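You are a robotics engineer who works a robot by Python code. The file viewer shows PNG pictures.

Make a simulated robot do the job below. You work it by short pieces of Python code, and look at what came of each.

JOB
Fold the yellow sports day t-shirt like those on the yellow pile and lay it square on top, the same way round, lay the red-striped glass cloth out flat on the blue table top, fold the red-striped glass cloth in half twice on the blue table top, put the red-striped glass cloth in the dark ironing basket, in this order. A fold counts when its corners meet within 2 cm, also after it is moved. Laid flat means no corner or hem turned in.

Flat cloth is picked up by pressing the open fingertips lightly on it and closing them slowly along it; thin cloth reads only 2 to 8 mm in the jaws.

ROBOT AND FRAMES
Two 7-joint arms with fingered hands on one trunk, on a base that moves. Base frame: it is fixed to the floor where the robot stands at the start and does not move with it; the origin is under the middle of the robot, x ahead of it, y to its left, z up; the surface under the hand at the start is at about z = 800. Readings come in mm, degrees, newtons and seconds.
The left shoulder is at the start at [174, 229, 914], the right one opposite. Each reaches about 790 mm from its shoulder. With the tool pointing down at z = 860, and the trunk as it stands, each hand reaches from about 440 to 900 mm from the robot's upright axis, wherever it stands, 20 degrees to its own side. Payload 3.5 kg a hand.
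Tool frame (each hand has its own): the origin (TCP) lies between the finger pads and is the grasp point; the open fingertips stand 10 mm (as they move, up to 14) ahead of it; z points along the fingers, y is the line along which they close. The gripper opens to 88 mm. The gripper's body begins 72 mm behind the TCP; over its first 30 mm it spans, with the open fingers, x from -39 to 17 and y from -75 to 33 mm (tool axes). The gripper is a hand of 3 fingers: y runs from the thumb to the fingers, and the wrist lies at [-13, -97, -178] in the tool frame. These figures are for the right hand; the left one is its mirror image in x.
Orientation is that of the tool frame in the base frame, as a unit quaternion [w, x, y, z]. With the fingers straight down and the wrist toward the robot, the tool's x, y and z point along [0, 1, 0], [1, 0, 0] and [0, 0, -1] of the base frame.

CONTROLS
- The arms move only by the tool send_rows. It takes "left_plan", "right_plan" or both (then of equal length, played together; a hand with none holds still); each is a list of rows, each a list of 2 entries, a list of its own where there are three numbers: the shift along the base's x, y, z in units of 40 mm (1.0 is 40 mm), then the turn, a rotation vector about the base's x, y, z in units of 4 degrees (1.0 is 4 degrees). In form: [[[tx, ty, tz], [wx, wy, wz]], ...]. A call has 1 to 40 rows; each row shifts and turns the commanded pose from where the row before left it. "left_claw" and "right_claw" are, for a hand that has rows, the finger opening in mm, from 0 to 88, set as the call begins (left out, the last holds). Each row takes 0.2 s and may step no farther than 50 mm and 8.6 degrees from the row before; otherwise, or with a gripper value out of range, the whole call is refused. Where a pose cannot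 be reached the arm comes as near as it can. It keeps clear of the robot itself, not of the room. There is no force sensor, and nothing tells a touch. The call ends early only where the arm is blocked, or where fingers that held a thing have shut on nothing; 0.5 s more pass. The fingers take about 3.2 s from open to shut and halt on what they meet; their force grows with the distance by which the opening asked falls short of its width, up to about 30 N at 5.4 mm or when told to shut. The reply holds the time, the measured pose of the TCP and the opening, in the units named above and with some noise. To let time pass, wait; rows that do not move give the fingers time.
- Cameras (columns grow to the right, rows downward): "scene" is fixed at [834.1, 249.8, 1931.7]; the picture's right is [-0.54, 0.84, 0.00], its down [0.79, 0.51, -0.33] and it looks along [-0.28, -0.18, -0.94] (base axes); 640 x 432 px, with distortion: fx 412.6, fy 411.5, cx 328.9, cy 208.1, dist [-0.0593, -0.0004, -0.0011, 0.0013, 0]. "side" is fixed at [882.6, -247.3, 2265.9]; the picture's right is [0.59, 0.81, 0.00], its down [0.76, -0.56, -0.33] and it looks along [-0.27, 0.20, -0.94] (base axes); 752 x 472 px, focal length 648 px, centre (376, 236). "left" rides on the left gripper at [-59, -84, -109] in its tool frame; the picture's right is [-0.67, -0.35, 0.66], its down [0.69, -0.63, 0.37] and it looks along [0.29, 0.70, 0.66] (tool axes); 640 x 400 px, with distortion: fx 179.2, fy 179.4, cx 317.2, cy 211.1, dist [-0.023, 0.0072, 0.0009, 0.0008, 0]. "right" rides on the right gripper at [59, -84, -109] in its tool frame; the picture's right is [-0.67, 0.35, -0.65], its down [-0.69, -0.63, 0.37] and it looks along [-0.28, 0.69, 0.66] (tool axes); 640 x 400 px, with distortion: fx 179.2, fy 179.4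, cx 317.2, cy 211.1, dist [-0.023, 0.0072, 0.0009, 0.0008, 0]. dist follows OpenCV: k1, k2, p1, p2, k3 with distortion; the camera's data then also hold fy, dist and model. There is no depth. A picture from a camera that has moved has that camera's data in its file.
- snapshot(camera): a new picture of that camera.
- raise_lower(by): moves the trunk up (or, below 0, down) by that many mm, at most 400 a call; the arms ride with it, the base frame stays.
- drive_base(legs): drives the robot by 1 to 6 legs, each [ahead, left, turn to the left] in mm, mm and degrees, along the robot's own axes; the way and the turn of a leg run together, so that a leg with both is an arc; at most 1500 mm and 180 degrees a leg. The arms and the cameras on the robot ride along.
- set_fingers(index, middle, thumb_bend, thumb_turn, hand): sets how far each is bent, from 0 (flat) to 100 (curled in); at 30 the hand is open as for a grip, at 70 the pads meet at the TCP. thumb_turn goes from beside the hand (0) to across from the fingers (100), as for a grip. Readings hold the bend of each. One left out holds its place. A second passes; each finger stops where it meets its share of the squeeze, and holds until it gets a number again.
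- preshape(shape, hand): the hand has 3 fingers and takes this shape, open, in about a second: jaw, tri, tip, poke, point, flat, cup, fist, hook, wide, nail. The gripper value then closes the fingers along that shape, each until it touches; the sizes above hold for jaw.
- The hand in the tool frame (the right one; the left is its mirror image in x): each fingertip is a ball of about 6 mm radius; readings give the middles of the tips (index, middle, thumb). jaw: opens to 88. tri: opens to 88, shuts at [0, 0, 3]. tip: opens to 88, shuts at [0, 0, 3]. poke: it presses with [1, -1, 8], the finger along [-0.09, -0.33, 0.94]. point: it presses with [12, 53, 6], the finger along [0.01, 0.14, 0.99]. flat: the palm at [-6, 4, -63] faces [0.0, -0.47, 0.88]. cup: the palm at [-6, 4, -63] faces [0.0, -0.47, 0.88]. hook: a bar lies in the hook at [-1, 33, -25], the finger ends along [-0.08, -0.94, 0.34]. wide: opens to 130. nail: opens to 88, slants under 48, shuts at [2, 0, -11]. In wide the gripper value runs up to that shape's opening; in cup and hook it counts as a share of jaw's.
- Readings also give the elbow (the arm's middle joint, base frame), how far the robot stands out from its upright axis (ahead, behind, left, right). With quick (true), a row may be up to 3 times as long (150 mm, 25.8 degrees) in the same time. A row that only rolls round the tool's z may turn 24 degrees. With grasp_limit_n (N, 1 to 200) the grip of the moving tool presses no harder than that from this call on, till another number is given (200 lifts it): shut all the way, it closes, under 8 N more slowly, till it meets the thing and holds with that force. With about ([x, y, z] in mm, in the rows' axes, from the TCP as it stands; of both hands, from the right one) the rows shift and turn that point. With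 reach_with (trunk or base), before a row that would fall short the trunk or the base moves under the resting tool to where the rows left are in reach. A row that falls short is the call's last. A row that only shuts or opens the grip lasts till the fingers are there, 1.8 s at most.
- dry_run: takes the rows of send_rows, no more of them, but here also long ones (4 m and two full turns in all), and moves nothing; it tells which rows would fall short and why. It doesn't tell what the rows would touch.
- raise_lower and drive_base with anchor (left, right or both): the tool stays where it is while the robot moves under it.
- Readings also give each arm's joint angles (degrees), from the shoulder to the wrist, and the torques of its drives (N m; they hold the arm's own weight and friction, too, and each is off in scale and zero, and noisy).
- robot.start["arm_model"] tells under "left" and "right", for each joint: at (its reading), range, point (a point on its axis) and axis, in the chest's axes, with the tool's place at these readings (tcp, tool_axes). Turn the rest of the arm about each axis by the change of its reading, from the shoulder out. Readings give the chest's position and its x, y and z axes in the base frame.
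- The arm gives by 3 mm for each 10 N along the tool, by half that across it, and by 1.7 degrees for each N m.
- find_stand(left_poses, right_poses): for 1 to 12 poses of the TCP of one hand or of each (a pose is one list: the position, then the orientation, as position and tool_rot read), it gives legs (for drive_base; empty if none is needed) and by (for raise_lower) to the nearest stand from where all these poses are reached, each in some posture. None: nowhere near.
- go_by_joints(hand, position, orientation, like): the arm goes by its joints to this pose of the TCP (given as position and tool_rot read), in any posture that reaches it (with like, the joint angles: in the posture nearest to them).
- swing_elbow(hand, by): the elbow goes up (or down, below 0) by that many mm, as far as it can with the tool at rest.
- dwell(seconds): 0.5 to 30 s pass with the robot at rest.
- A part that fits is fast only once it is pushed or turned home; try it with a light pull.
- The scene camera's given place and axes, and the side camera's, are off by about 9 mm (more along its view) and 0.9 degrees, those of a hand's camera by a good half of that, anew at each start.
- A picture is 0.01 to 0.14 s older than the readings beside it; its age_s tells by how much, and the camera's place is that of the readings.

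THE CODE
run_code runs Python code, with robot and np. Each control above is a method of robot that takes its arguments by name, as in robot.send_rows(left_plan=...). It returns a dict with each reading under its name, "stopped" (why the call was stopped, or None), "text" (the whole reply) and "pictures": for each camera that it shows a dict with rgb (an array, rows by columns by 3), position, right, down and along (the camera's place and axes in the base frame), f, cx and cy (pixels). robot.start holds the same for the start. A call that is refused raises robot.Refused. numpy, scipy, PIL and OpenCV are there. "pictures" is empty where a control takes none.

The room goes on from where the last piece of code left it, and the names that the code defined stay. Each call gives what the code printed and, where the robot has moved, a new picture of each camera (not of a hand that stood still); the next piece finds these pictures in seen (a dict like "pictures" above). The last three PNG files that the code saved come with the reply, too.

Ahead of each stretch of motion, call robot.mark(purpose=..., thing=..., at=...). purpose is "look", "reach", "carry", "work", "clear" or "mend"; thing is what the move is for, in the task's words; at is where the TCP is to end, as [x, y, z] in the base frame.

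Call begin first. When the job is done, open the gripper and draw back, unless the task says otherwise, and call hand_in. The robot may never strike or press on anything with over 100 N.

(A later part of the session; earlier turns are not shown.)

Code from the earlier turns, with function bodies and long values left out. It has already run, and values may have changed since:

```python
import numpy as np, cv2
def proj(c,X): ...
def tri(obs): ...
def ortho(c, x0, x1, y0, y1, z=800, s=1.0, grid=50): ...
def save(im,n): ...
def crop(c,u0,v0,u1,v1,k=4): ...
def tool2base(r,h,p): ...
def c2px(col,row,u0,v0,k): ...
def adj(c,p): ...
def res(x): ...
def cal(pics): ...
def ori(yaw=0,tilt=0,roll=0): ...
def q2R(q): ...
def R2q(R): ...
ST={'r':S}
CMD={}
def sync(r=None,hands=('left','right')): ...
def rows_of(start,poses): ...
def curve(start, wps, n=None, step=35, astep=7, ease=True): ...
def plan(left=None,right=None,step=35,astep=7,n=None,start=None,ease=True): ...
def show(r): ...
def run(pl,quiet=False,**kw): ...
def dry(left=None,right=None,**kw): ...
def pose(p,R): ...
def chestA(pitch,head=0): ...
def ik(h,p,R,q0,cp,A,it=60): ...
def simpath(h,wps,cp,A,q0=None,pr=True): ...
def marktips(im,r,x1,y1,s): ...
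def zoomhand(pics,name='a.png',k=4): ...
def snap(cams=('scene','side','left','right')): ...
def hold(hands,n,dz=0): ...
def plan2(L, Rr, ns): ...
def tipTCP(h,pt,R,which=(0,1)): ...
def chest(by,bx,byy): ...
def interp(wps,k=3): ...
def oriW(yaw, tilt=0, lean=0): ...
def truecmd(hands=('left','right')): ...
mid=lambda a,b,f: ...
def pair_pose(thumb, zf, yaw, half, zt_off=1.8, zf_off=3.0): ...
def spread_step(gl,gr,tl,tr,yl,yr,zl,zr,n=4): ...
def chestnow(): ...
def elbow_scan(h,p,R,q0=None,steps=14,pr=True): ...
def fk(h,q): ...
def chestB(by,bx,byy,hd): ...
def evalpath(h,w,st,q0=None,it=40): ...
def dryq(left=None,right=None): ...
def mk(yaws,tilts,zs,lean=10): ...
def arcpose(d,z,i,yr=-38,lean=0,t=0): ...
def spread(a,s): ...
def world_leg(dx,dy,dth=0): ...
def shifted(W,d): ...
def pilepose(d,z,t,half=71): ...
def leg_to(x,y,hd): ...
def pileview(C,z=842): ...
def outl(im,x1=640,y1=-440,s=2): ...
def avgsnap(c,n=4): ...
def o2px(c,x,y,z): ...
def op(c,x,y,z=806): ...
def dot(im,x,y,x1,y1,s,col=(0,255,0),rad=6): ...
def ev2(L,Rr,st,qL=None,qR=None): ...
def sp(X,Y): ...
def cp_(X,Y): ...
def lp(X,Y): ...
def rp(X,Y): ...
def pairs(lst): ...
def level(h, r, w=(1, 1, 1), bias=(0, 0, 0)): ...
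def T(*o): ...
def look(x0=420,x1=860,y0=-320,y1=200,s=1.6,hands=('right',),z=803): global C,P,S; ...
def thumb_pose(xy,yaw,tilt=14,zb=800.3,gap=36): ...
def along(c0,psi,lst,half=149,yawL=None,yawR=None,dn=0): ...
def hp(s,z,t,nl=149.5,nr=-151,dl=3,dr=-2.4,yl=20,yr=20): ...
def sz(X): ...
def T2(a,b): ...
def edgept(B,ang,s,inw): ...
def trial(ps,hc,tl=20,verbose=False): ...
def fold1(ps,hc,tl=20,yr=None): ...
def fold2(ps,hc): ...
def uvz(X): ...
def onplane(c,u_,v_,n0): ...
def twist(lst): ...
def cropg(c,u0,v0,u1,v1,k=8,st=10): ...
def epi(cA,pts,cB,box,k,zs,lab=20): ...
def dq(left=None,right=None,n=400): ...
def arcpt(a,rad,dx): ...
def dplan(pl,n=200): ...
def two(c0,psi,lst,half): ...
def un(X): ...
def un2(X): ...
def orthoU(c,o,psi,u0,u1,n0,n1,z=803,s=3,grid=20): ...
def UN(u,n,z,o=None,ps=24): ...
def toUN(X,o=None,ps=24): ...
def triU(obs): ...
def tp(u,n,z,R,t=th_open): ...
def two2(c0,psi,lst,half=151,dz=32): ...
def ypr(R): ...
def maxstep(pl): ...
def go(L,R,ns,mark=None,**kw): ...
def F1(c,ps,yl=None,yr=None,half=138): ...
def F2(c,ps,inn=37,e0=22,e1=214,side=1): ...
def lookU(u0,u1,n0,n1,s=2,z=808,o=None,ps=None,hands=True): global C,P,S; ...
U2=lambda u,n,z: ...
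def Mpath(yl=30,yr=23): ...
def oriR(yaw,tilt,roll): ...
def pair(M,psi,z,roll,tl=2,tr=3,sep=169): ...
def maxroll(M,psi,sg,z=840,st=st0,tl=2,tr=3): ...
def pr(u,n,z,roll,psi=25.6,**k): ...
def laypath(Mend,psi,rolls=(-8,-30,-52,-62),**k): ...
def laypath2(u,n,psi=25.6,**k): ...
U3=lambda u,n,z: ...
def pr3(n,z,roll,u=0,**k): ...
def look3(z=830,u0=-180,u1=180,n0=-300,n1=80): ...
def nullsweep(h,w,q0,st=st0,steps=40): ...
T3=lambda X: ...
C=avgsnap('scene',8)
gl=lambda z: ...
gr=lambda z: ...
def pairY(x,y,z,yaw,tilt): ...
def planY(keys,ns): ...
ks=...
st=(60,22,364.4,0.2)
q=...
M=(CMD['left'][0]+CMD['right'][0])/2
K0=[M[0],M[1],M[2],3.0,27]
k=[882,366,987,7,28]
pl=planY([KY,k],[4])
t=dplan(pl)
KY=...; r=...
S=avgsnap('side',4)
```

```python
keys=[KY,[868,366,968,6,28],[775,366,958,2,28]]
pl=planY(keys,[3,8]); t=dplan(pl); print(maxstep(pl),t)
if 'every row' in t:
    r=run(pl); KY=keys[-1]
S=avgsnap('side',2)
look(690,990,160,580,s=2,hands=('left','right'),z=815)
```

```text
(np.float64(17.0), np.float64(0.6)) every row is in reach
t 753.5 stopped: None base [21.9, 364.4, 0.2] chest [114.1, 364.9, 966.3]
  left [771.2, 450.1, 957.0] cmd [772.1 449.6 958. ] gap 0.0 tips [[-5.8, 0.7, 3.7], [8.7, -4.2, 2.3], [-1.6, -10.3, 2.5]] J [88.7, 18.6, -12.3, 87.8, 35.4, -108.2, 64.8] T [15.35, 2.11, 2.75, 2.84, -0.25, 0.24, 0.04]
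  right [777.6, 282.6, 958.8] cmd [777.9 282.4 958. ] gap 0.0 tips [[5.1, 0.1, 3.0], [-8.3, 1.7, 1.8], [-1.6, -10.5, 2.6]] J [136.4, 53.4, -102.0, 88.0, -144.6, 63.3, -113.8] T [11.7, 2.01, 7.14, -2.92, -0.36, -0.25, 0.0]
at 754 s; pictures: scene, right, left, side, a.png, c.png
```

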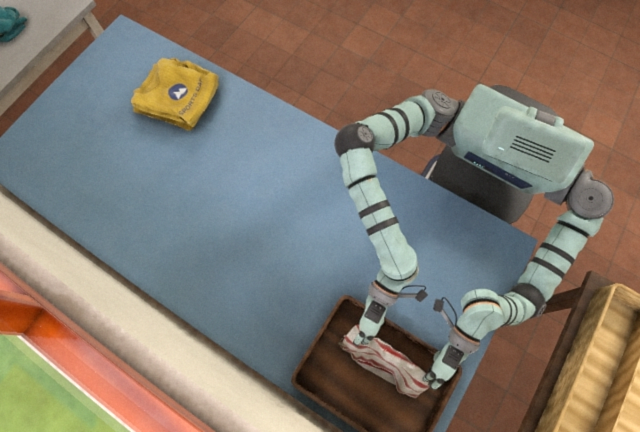

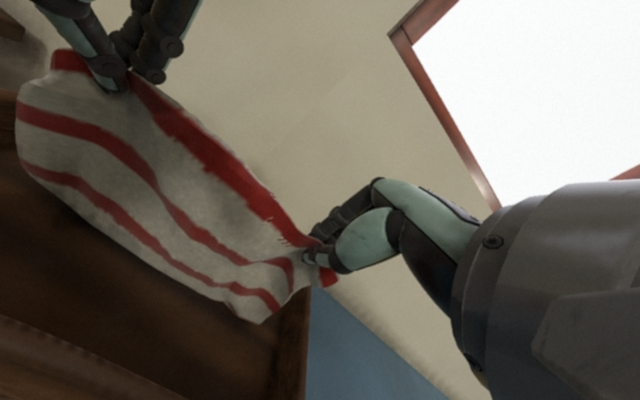

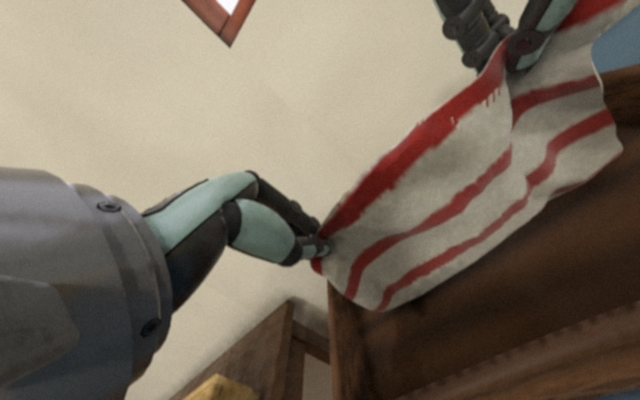

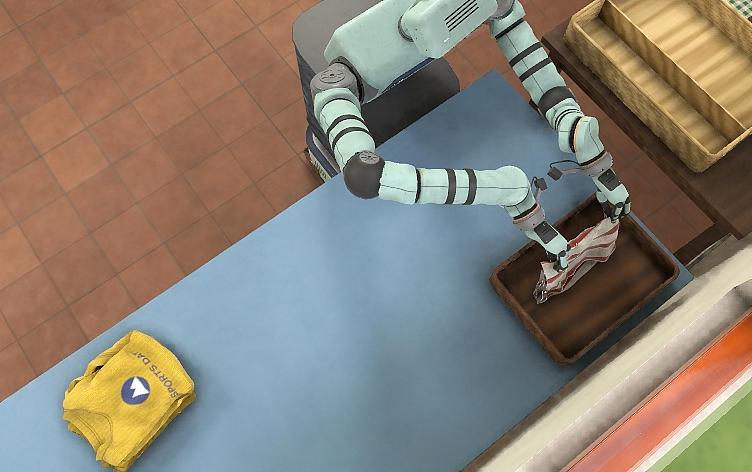

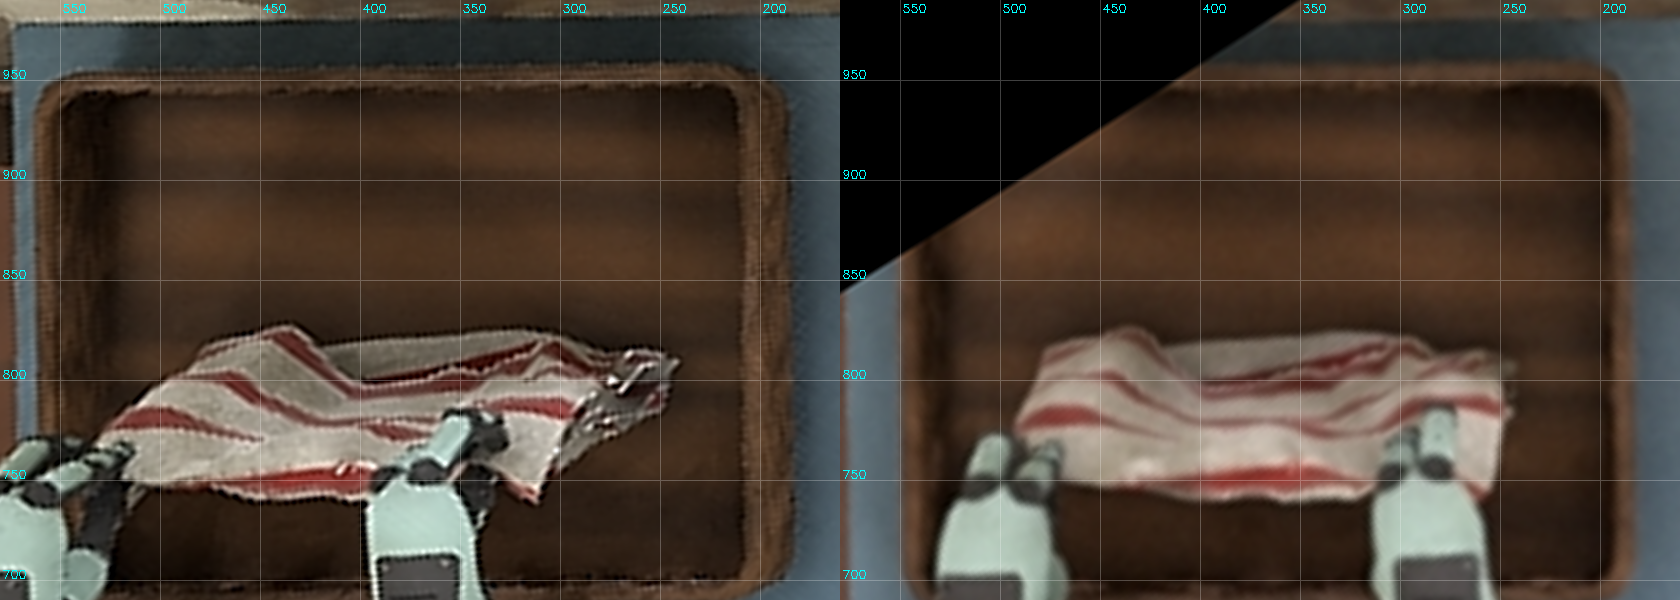

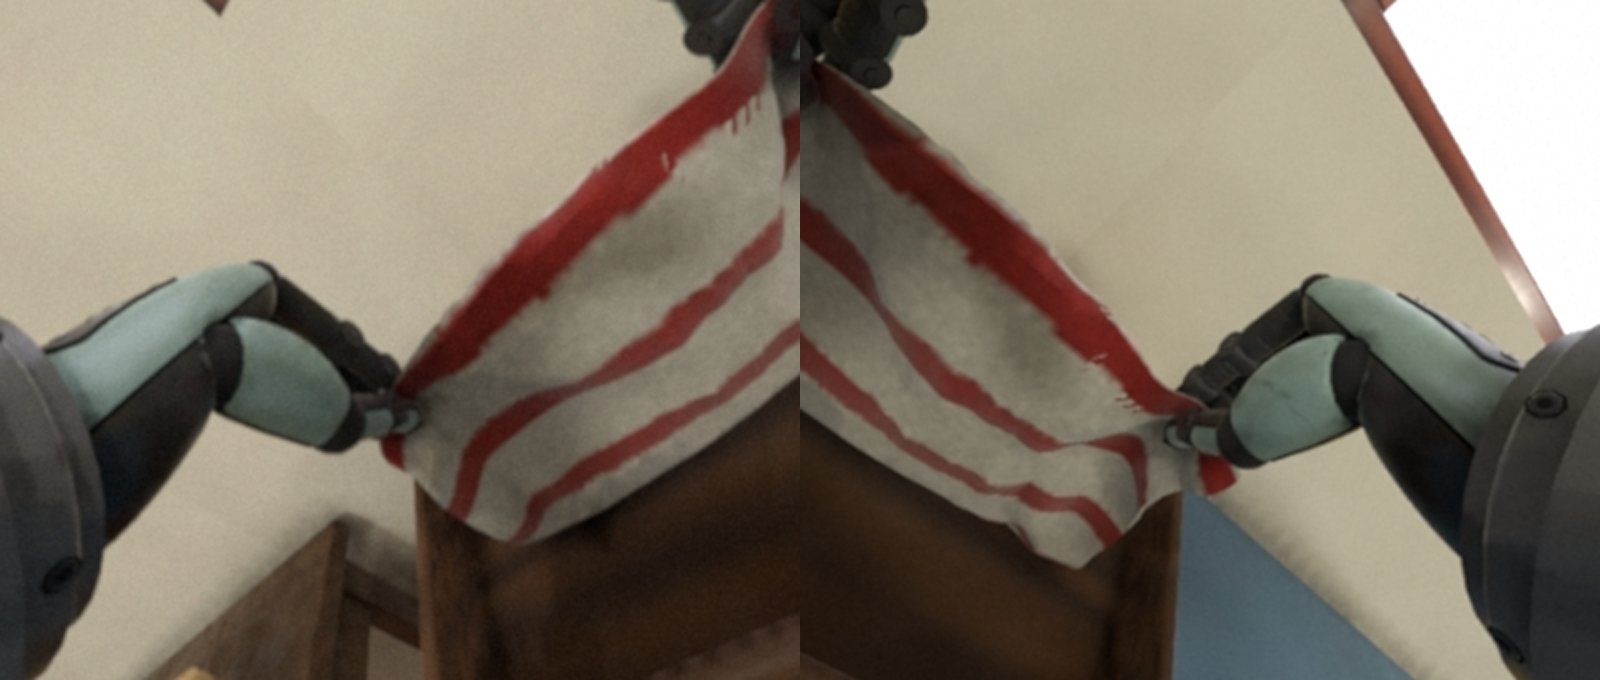

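```python
keys=[KY,[790,366,988,2,28],[880,366,988,7,30]]
pl=planY(keys,[4,9]); t=dplan(pl); print(maxstep(pl),t)
if 'every row' in t:
    r=run(pl); KY=keys[-1]
S=avgsnap('side',4)
look(780,990,160,580,s=2,hands=('left','right'),z=835)
```

```text
(np.float64(15.2), np.float64(1.0)) every row is in reach
t 757.4 stopped: None base [21.9, 364.4, 0.2] chest [115.1, 364.7, 966.2]
  left [869.9, 449.1, 987.8] cmd [869.8 449.  988. ] gap 0.0 tips [[-5.8, 0.7, 3.7], [8.7, -4.2, 2.3], [-1.6, -10.3, 2.5]] J [106.4, 19.0, -18.2, 50.2, 24.9, -81.3, 59.3] T [18.38, 3.96, 2.46, 3.44, -0.28, 0.28, 0.05]
  right [890.5, 283.0, 988.6] cmd [890.2 283.  988. ] gap 0.0 tips [[5.1, 0.1, 3.0], [-8.3, 1.7, 1.8], [-1.6, -10.5, 2.6]] J [128.7, 36.6, -93.6, 42.8, -120.1, 43.7, -145.4] T [14.12, 3.4, 4.73, -2.3, -0.14, -0.39, -0.02]
at 760 s; pictures: scene, right, left, side, a.png, c.png
```

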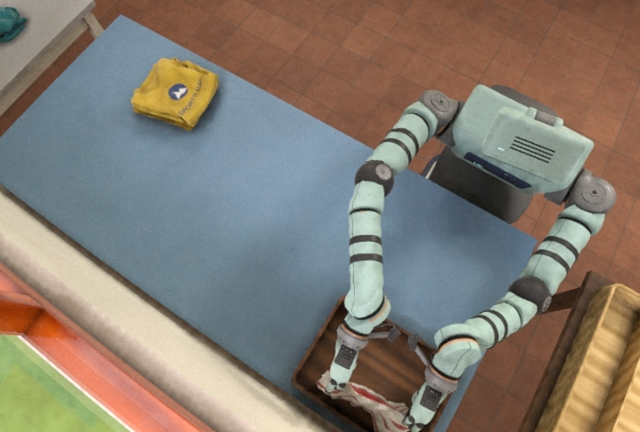

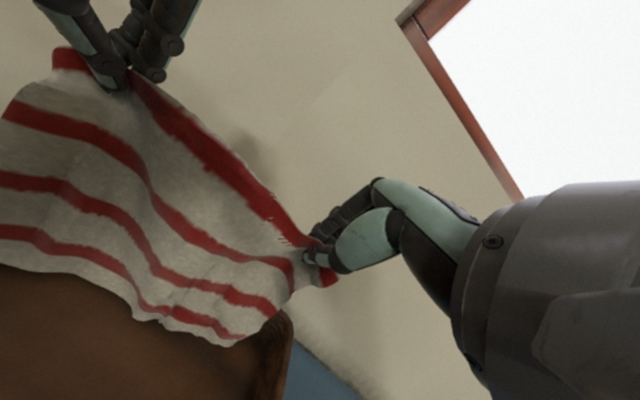

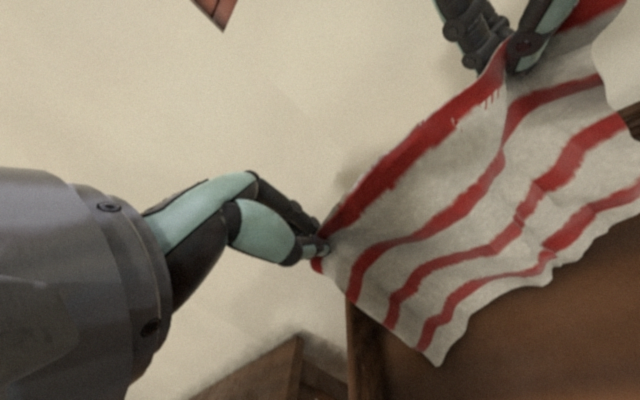

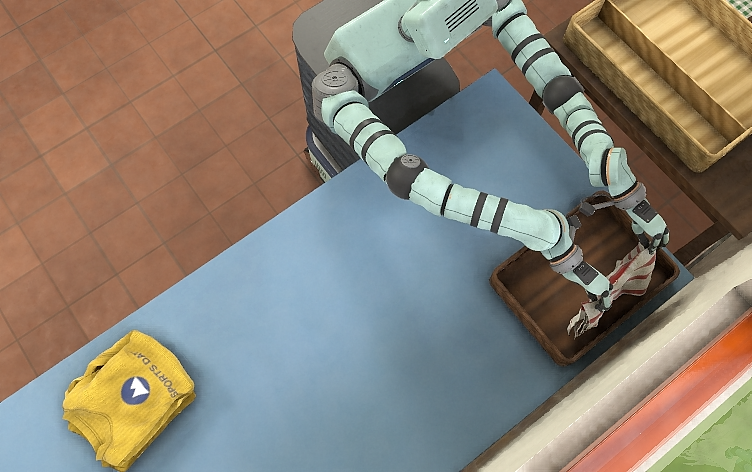

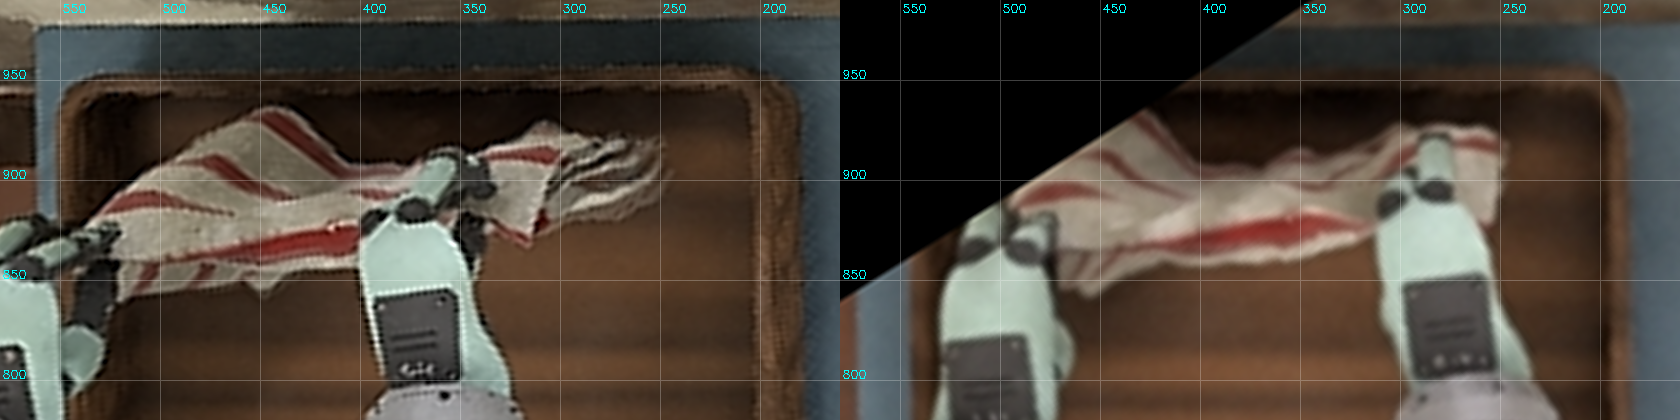

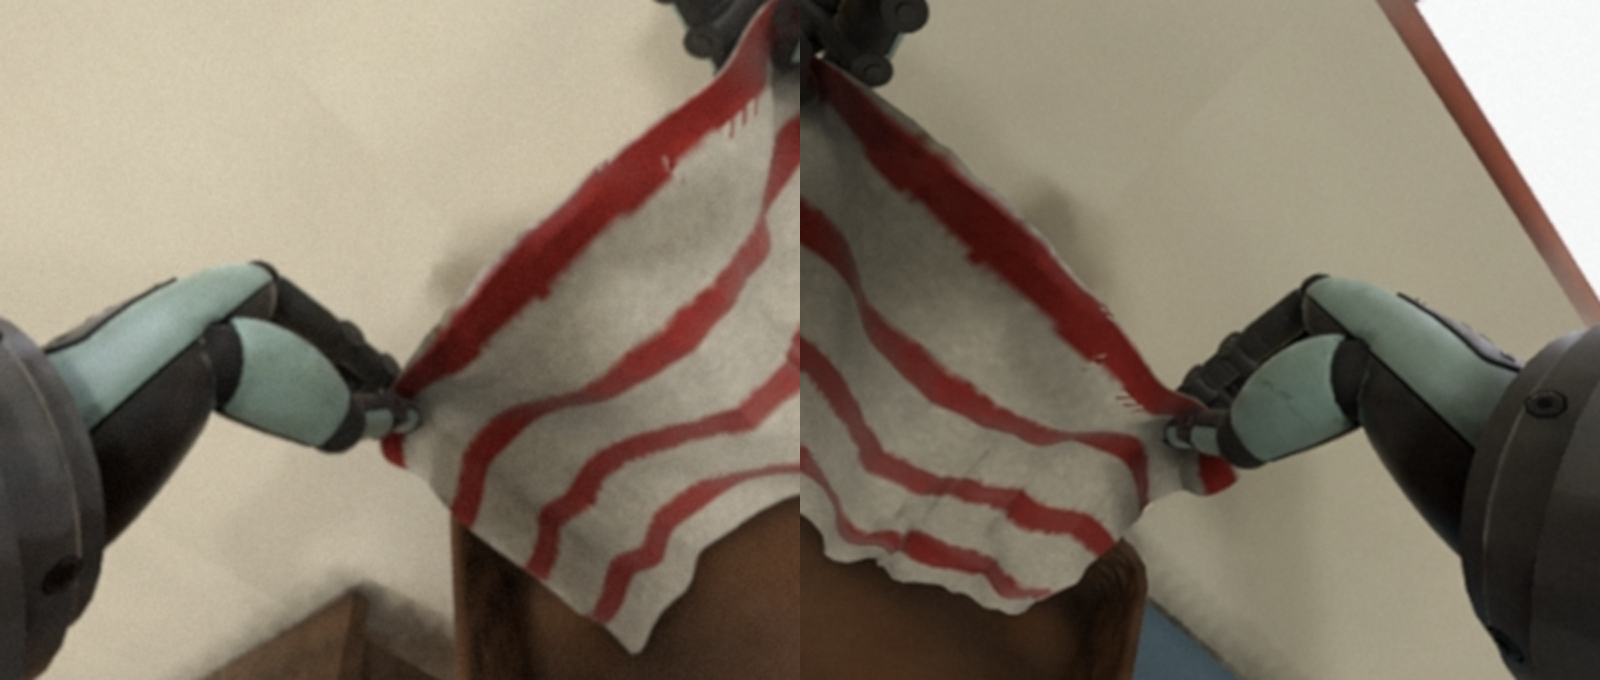

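```python
S=avgsnap('side',4); C=avgsnap('scene',4); P=snap(('left','right'))
save(np.hstack([crop(S,555,225,675,345,7),crop(P['left'],330,260,540,400,6)[:840]]),'c.png')
save(crop(C,305,352,435,432,8),'b.png')
```

```text
at 760 s; pictures: b.png
```

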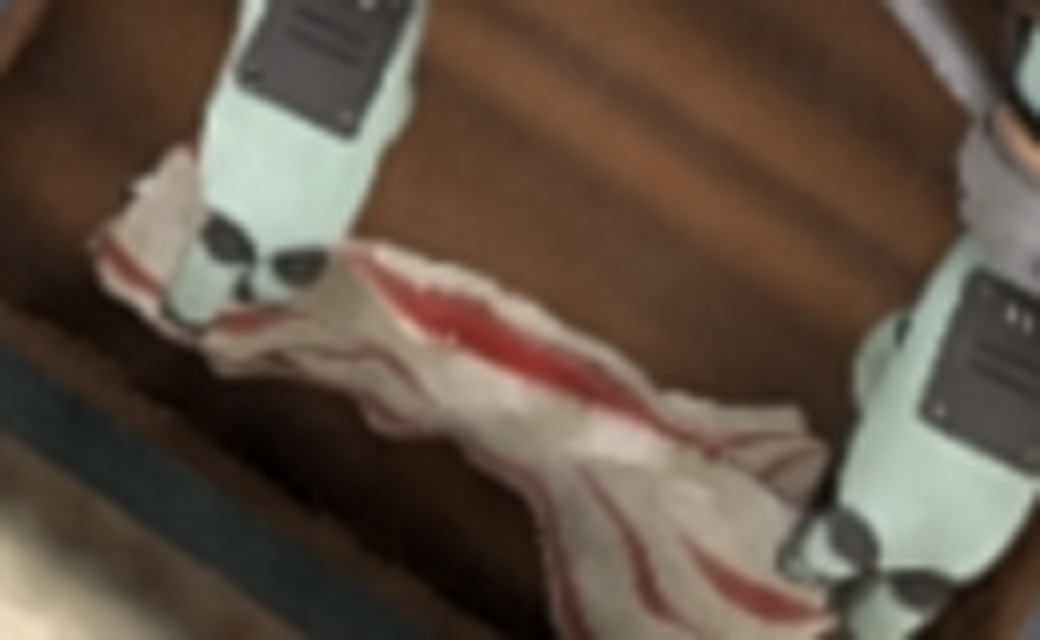

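```python
X,e=tri([(C,305+800/8,352+408/8),(P['left'],437,365)]); print(X.round(),e)
print(proj(S,X))
save(crop(S,555,225,675,345,8),'a.png')
```

```text
[841. 458. 827.] [1.3520303212216584, 1.3520303212220128]
[618.05631169 258.52687235]
at 760 s; pictures: a.png
```

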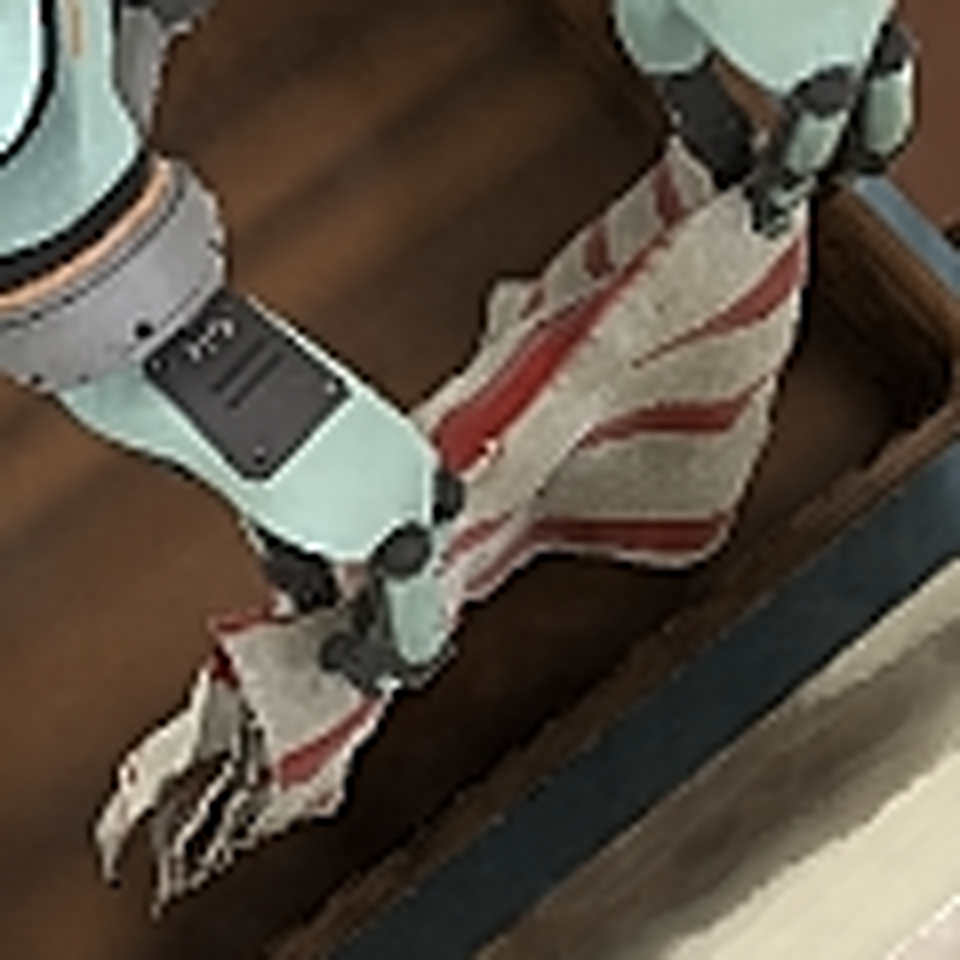

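```python
robot.mark(purpose='carry',thing='red-striped glass cloth',at=[742,450,838])
keys=[KY,[880,366,980,6.5,31],[895,366,979,-2.5,37]]
pl=planY(keys,[2,5]); t=dplan(pl); print(maxstep(pl),t)
if 'every row' in t:
    r=run(pl); KY=keys[-1]
S=avgsnap('side',3)
look(780,990,160,580,s=2,hands=('left','right'),z=820)
```

```text
(np.float64(8.8), np.float64(3.2)) every row is in reach
t 762.0 stopped: None base [21.9, 364.4, 0.2] chest [115.1, 364.7, 966.2]
  left [899.0, 449.1, 978.5] cmd [898.6 449.5 979. ] gap 0.0 tips [[-5.8, 0.7, 3.7], [8.7, -4.2, 2.3], [-1.6, -10.3, 2.5]] J [104.2, 22.1, -21.3, 47.2, 25.9, -61.0, 47.4] T [17.89, 4.14, 2.73, 3.82, -0.24, 0.37, 0.08]
  right [890.4, 282.5, 979.7] cmd [891.4 282.5 979. ] gap 0.0 tips [[5.1, 0.1, 3.0], [-8.3, 1.7, 1.8], [-1.6, -10.5, 2.6]] J [130.0, 36.4, -100.9, 51.3, -144.0, 49.8, -116.6] T [13.87, 3.41, 5.12, -2.91, -0.28, -0.3, -0.02]
at 762 s; pictures: scene, right, left, side, a.png, c.png
```

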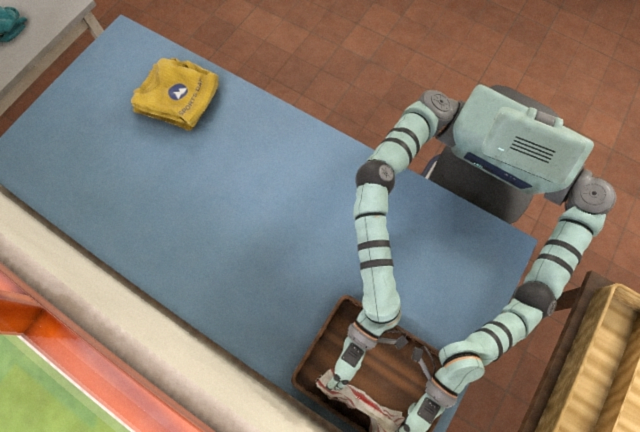

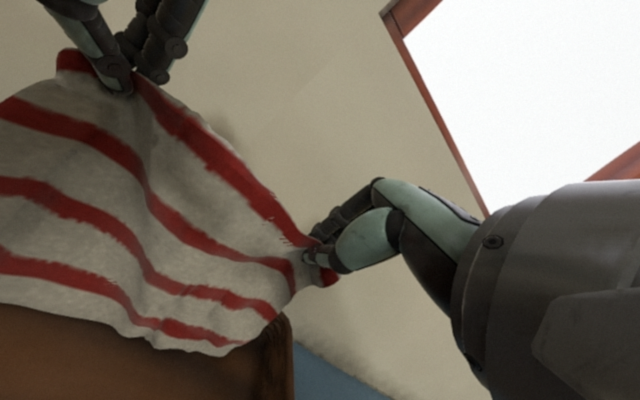

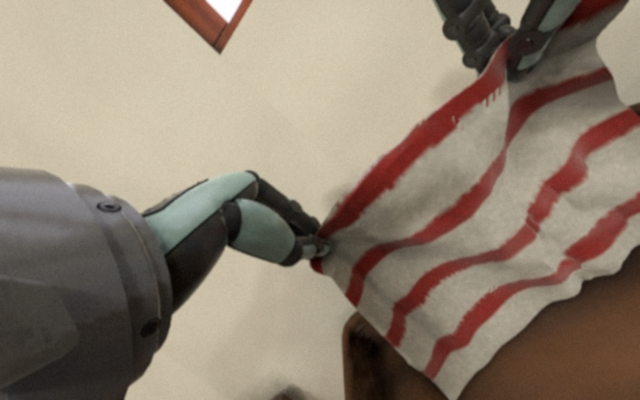

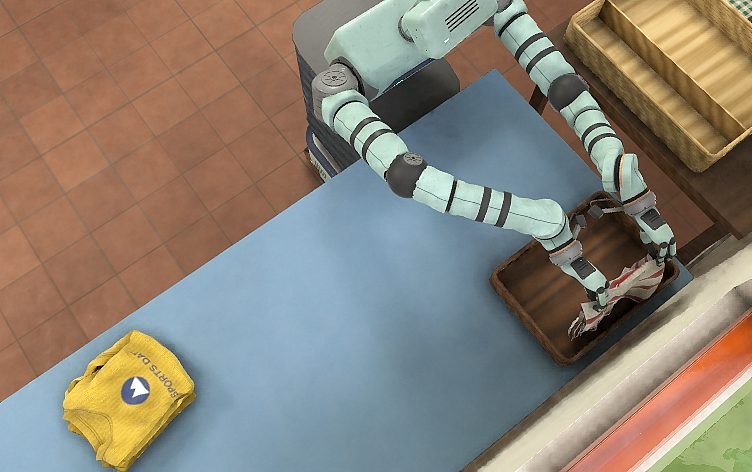

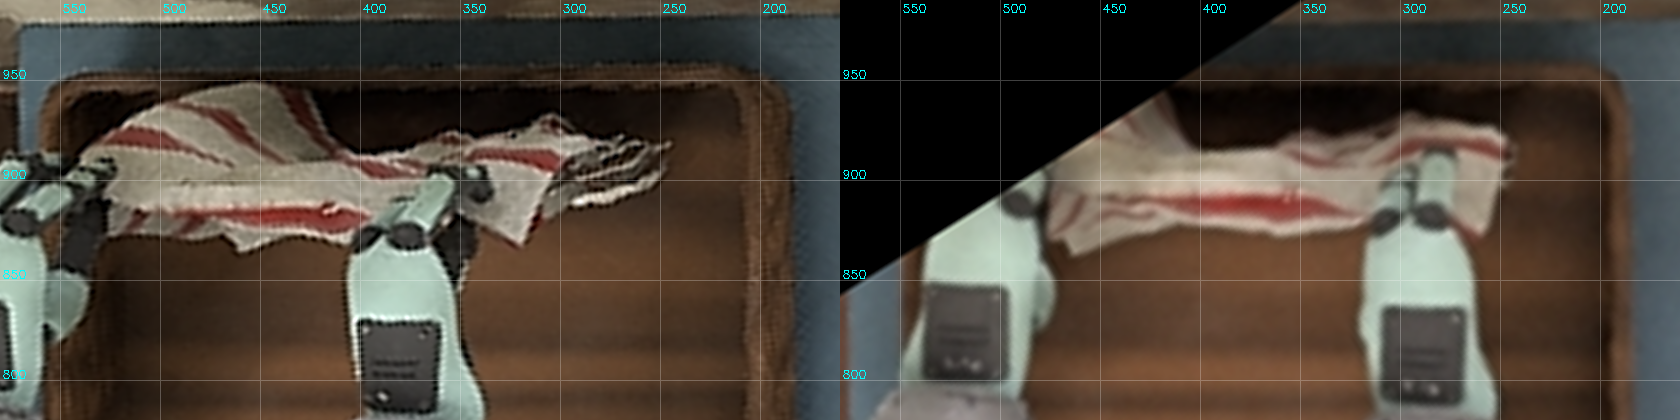

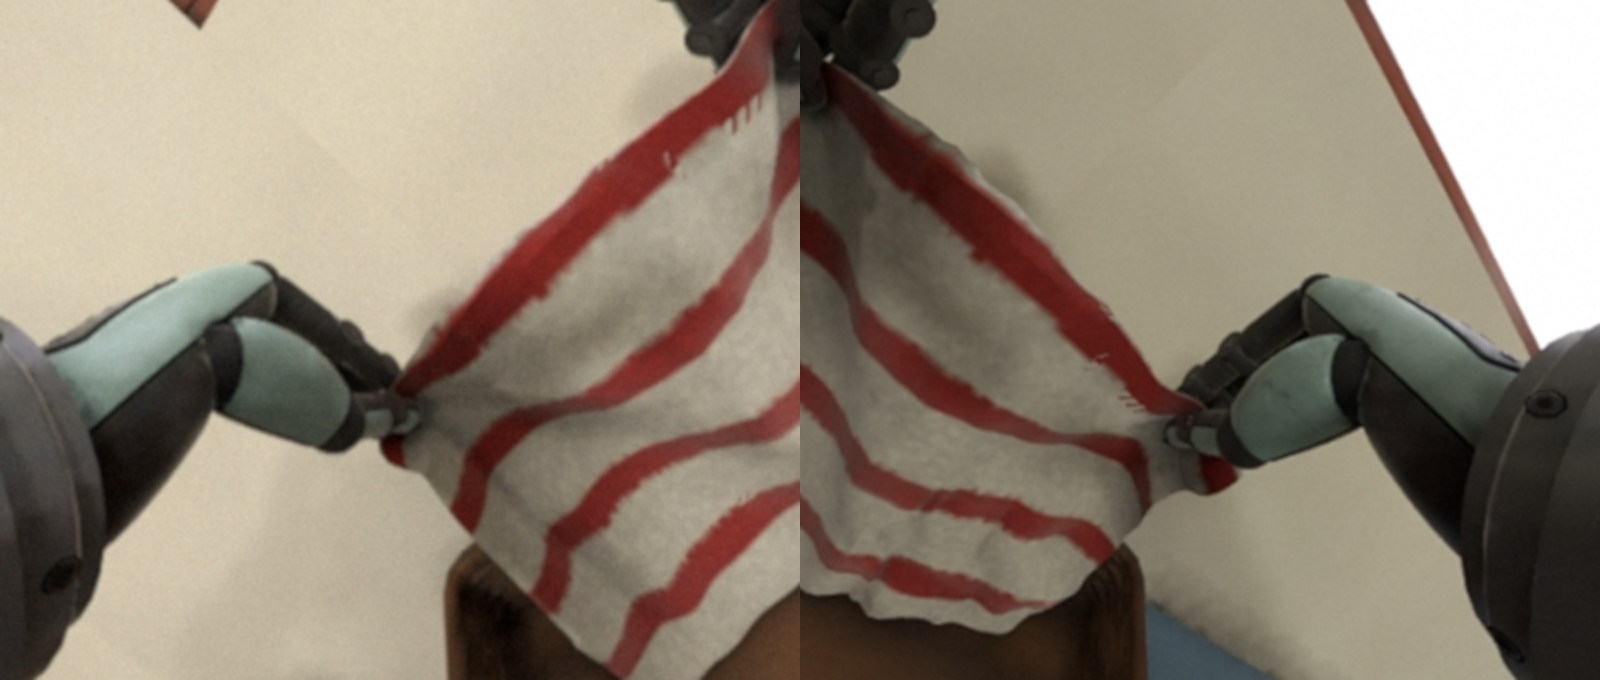

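```python
keys=[KY,[892,366,966,-2,35],[862,366,965,0,28],[820,366,955,0,18],[792,366,920,0,10]]
pl=planY(keys,[3,3,4,4]); t=dplan(pl); print(maxstep(pl),t)
if 'every row' in t:
    r=run(pl); KY=keys[-1]; print(r['left_elbow'])
look(690,990,160,580,s=2,hands=('left','right'),z=815)
```

```text
(np.float64(13.1), np.float64(2.8)) every row is in reach
t 766.2 stopped: None base [21.9, 364.4, 0.2] chest [115.1, 364.8, 965.9]
  left [792.1, 449.5, 919.4] cmd [792.  449.6 920. ] gap 0.0 tips [[-5.8, 0.7, 3.7], [8.7, -4.2, 2.3], [-1.6, -10.3, 2.5]] J [96.7, 18.2, -10.3, 67.3, 48.0, -112.0, 61.6] T [17.22, 3.94, 2.47, 3.73, -0.13, 0.14, 0.04]
  right [792.1, 282.5, 920.4] cmd [792.  282.4 920. ] gap 0.0 tips [[5.1, 0.1, 3.0], [-8.3, 1.7, 1.8], [-1.6, -10.5, 2.6]] J [133.5, 45.1, -100.5, 68.5, -119.7, 66.5, -137.2] T [13.44, 2.96, 6.33, -2.81, -0.19, -0.2, -0.02]
[468.0, 581.0, 906.0]
at 766 s; pictures: scene, right, left, side, a.png, c.png
```

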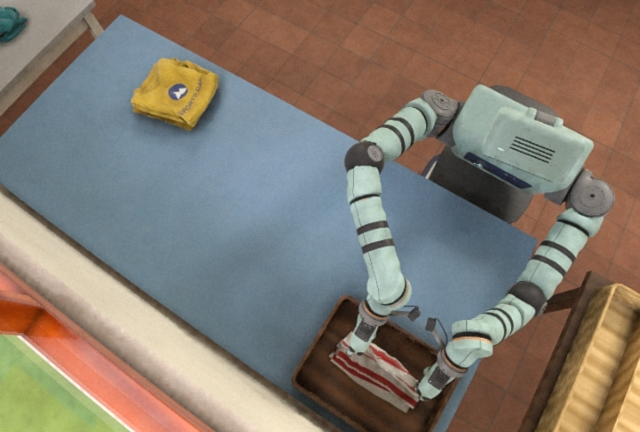

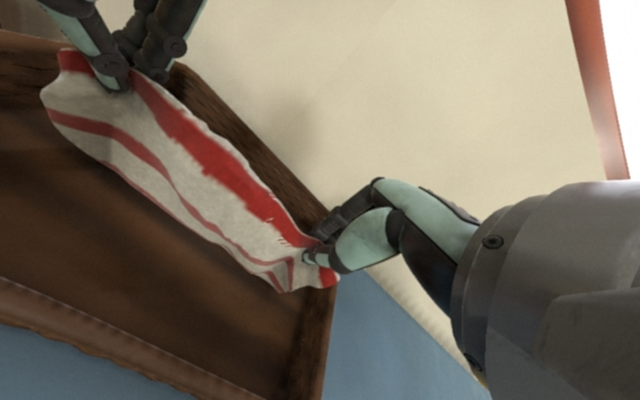

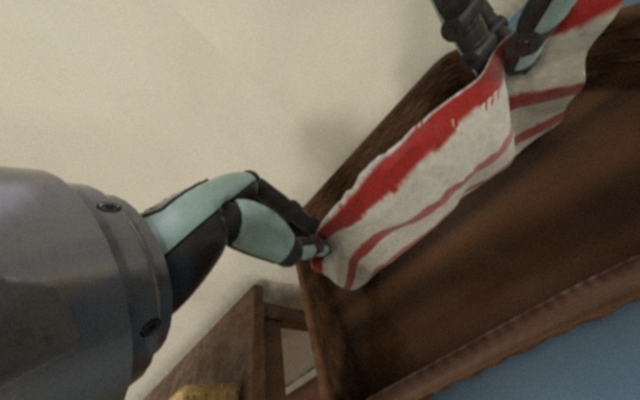

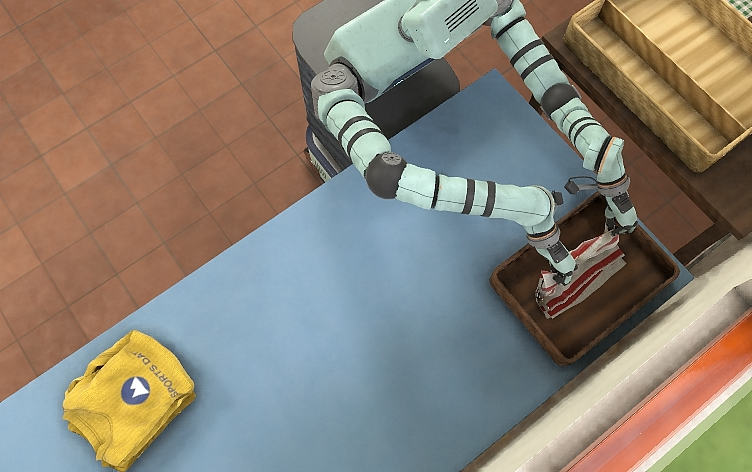

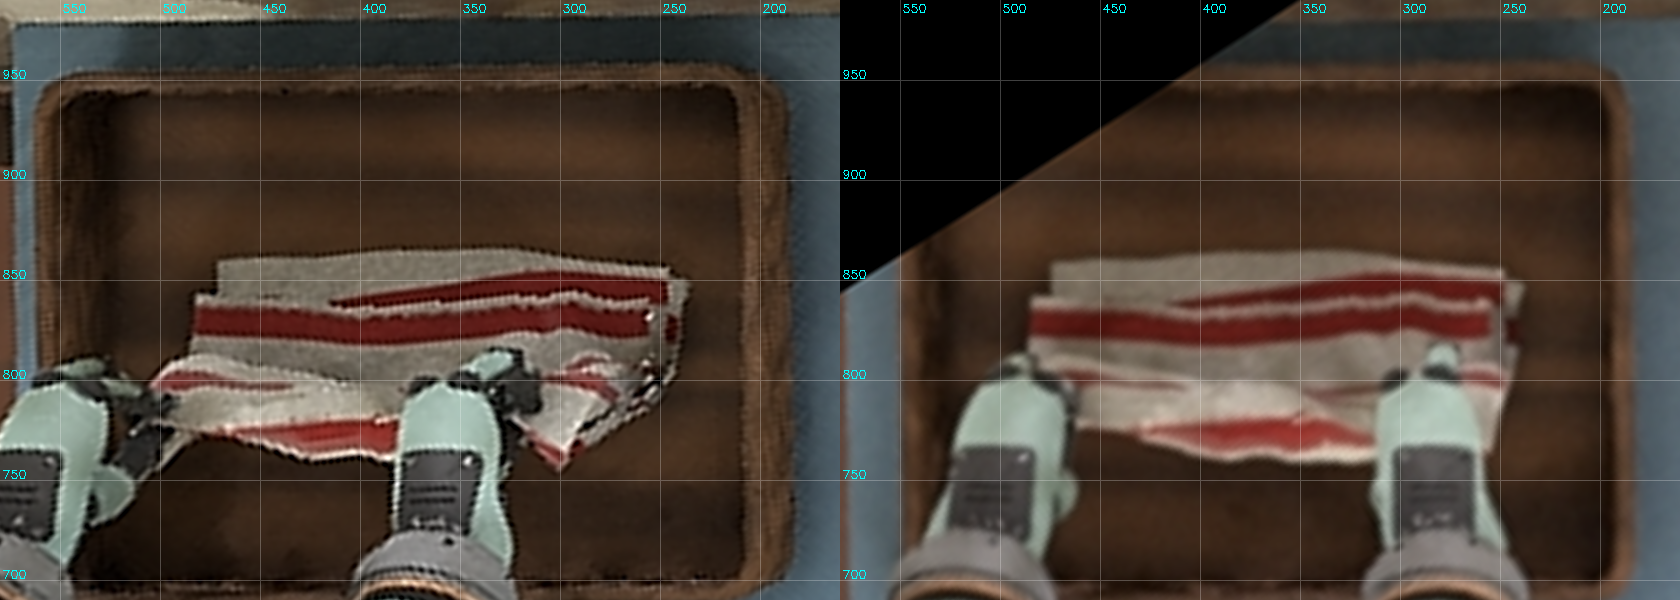

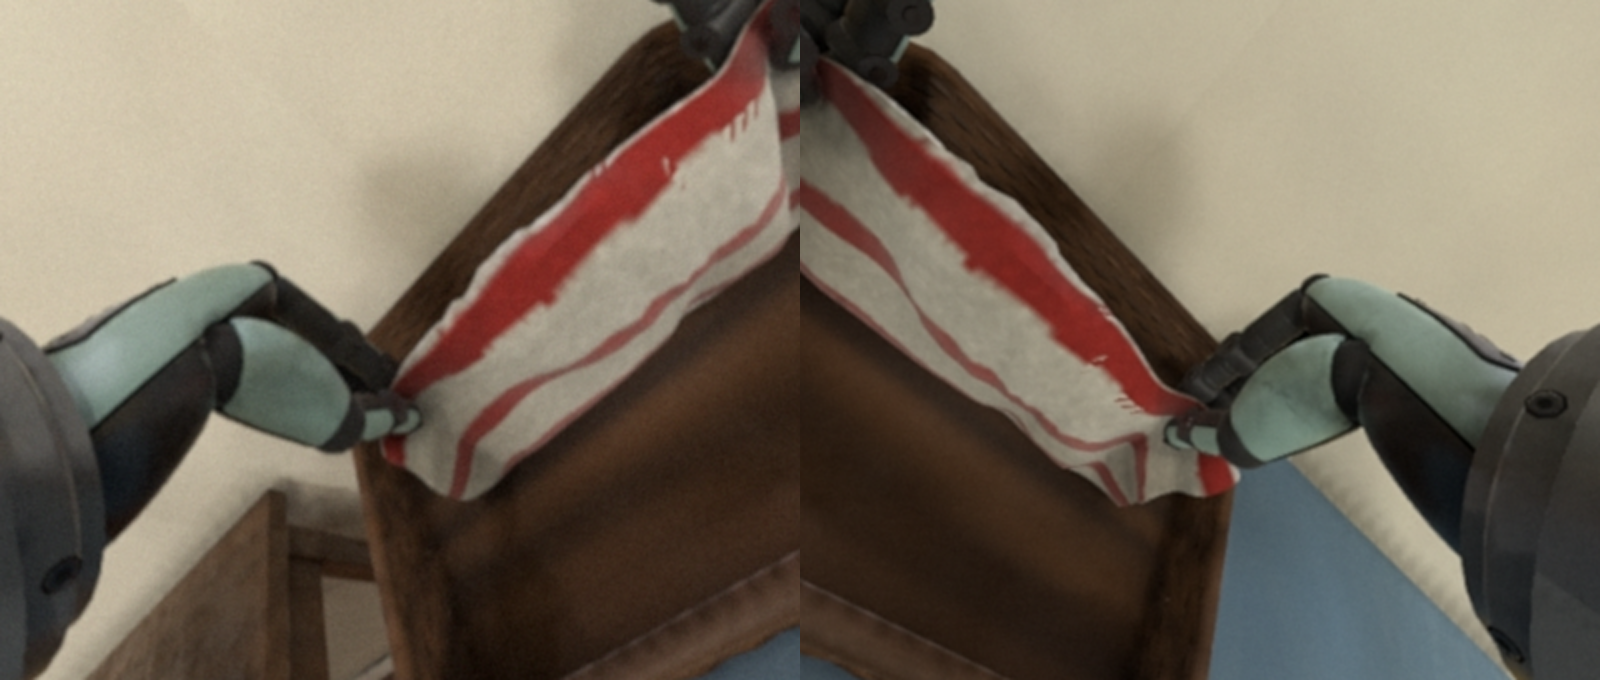

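```python
S=avgsnap('side',8); C=avgsnap('scene',8)
def orthoB(c,x0,x1,y0,y1,z=815,s=6,grid=10): return orthoU(c,np.array([0.,0.]),0,x0,x1,y0,y1,z=z,s=s,grid=grid)
save(np.hstack([orthoB(c_,770,880,220,330) for c_ in (S,C)]),'a.png')
save(np.hstack([orthoB(c_,770,880,410,520) for c_ in (S,C)]),'b.png')
```

```text
at 766 s; pictures: a.png, b.png
```

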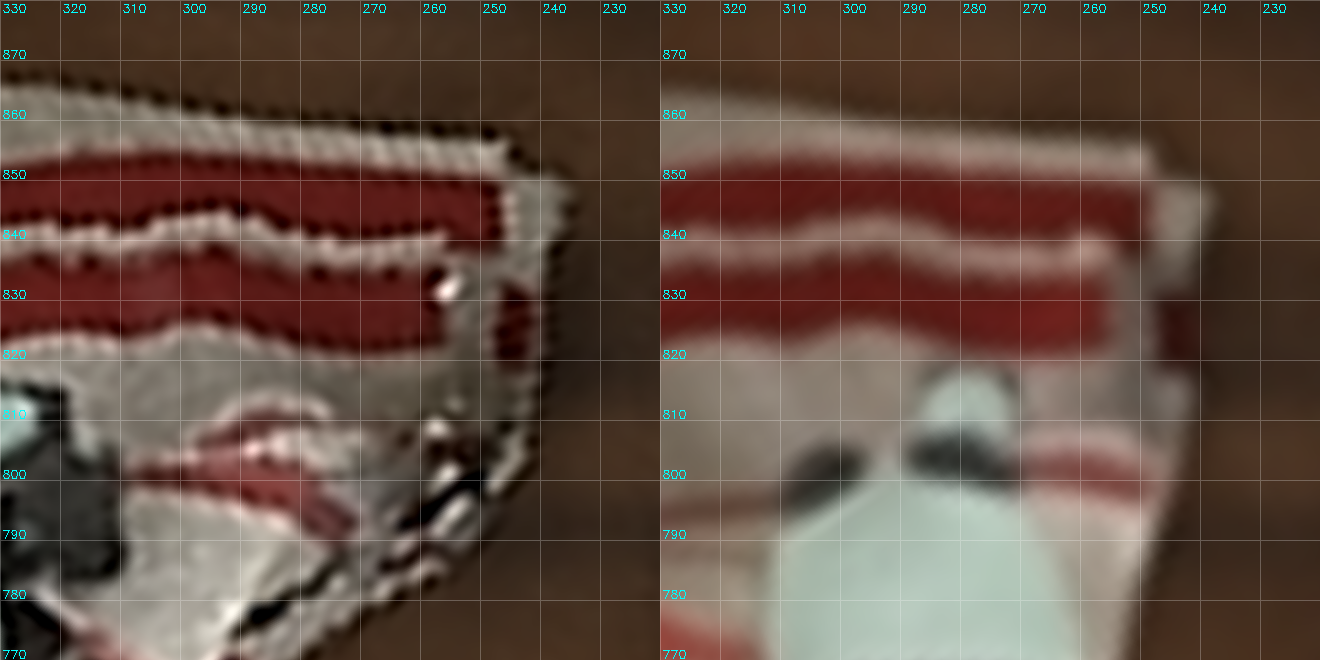

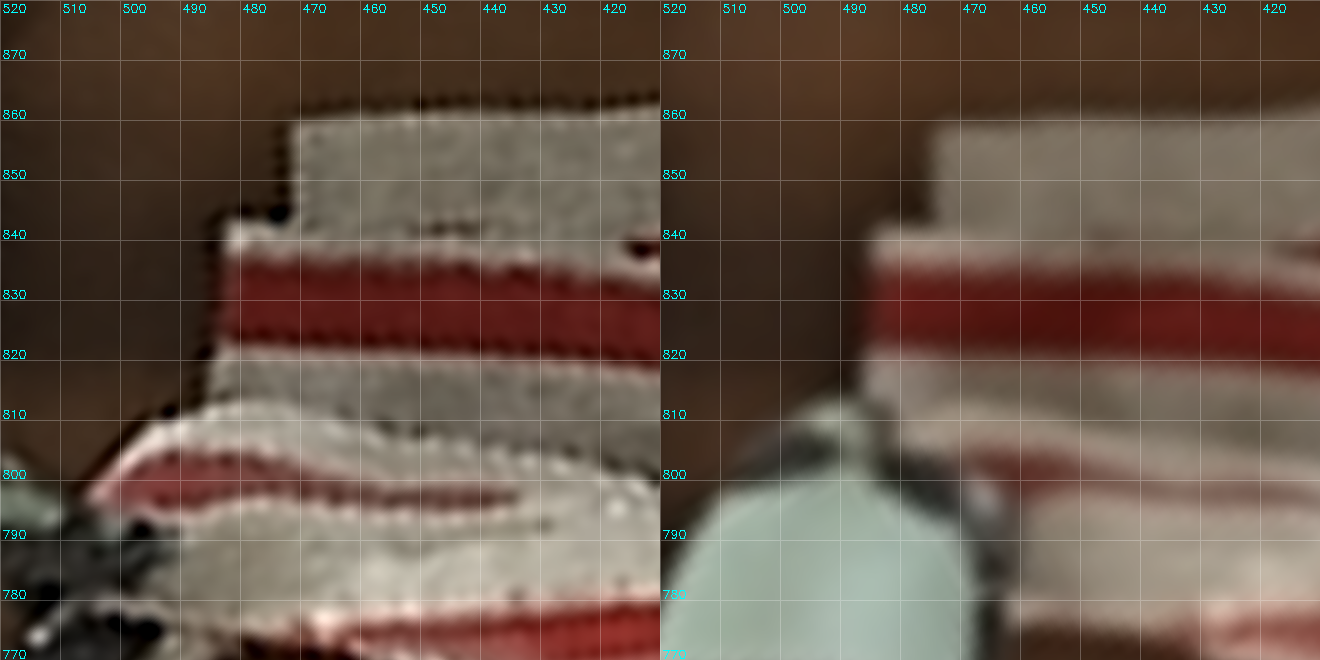

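```python
robot.mark(purpose='mend',thing='red-striped glass cloth',at=[817,438,960])
keys=[KY,[806,366,945,0,16],[817,364,960,0,20],[818,354,960,0,20]]
pl=planY(keys,[3,2,2]); t=dplan(pl); print(maxstep(pl),t)
if 'every row' in t:
    r=run(pl); KY=keys[-1]; print(r['left_elbow'])
def lookB(x0=760,x1=900,z=815):
    global S,C,P
    S=avgsnap('side',6); C=avgsnap('scene',6); P=snap(('left','right'))
    save(np.vstack([orthoB(c_,x0,x1,215,520,z=z,s=4.5) for c_ in (S,C)]),'a.png')
lookB()
```

```text
(np.float64(11.5), np.float64(2.5)) every row is in reach
t 768.1 stopped: None base [21.9, 364.4, 0.2] chest [115.0, 364.7, 965.9]
  left [817.7, 437.1, 959.3] cmd [818.  437.6 960. ] gap 0.0 tips [[-5.8, 0.7, 3.7], [8.7, -4.2, 2.3], [-1.6, -10.3, 2.5]] J [100.1, 19.3, -14.0, 64.7, 40.6, -99.6, 58.6] T [17.65, 3.65, 2.64, 3.13, -0.23, 0.28, 0.04]
  right [818.2, 270.4, 960.8] cmd [818.  270.4 960. ] gap 0.0 tips [[5.1, 0.1, 3.0], [-8.3, 1.7, 1.8], [-1.6, -10.5, 2.6]] J [134.8, 46.6, -100.6, 67.8, -126.3, 61.2, -132.2] T [13.05, 2.3, 6.14, -2.98, -0.29, -0.22, 0.01]
[471.0, 580.0, 925.0]
at 768 s; pictures: scene, right, left, side, a.png
```

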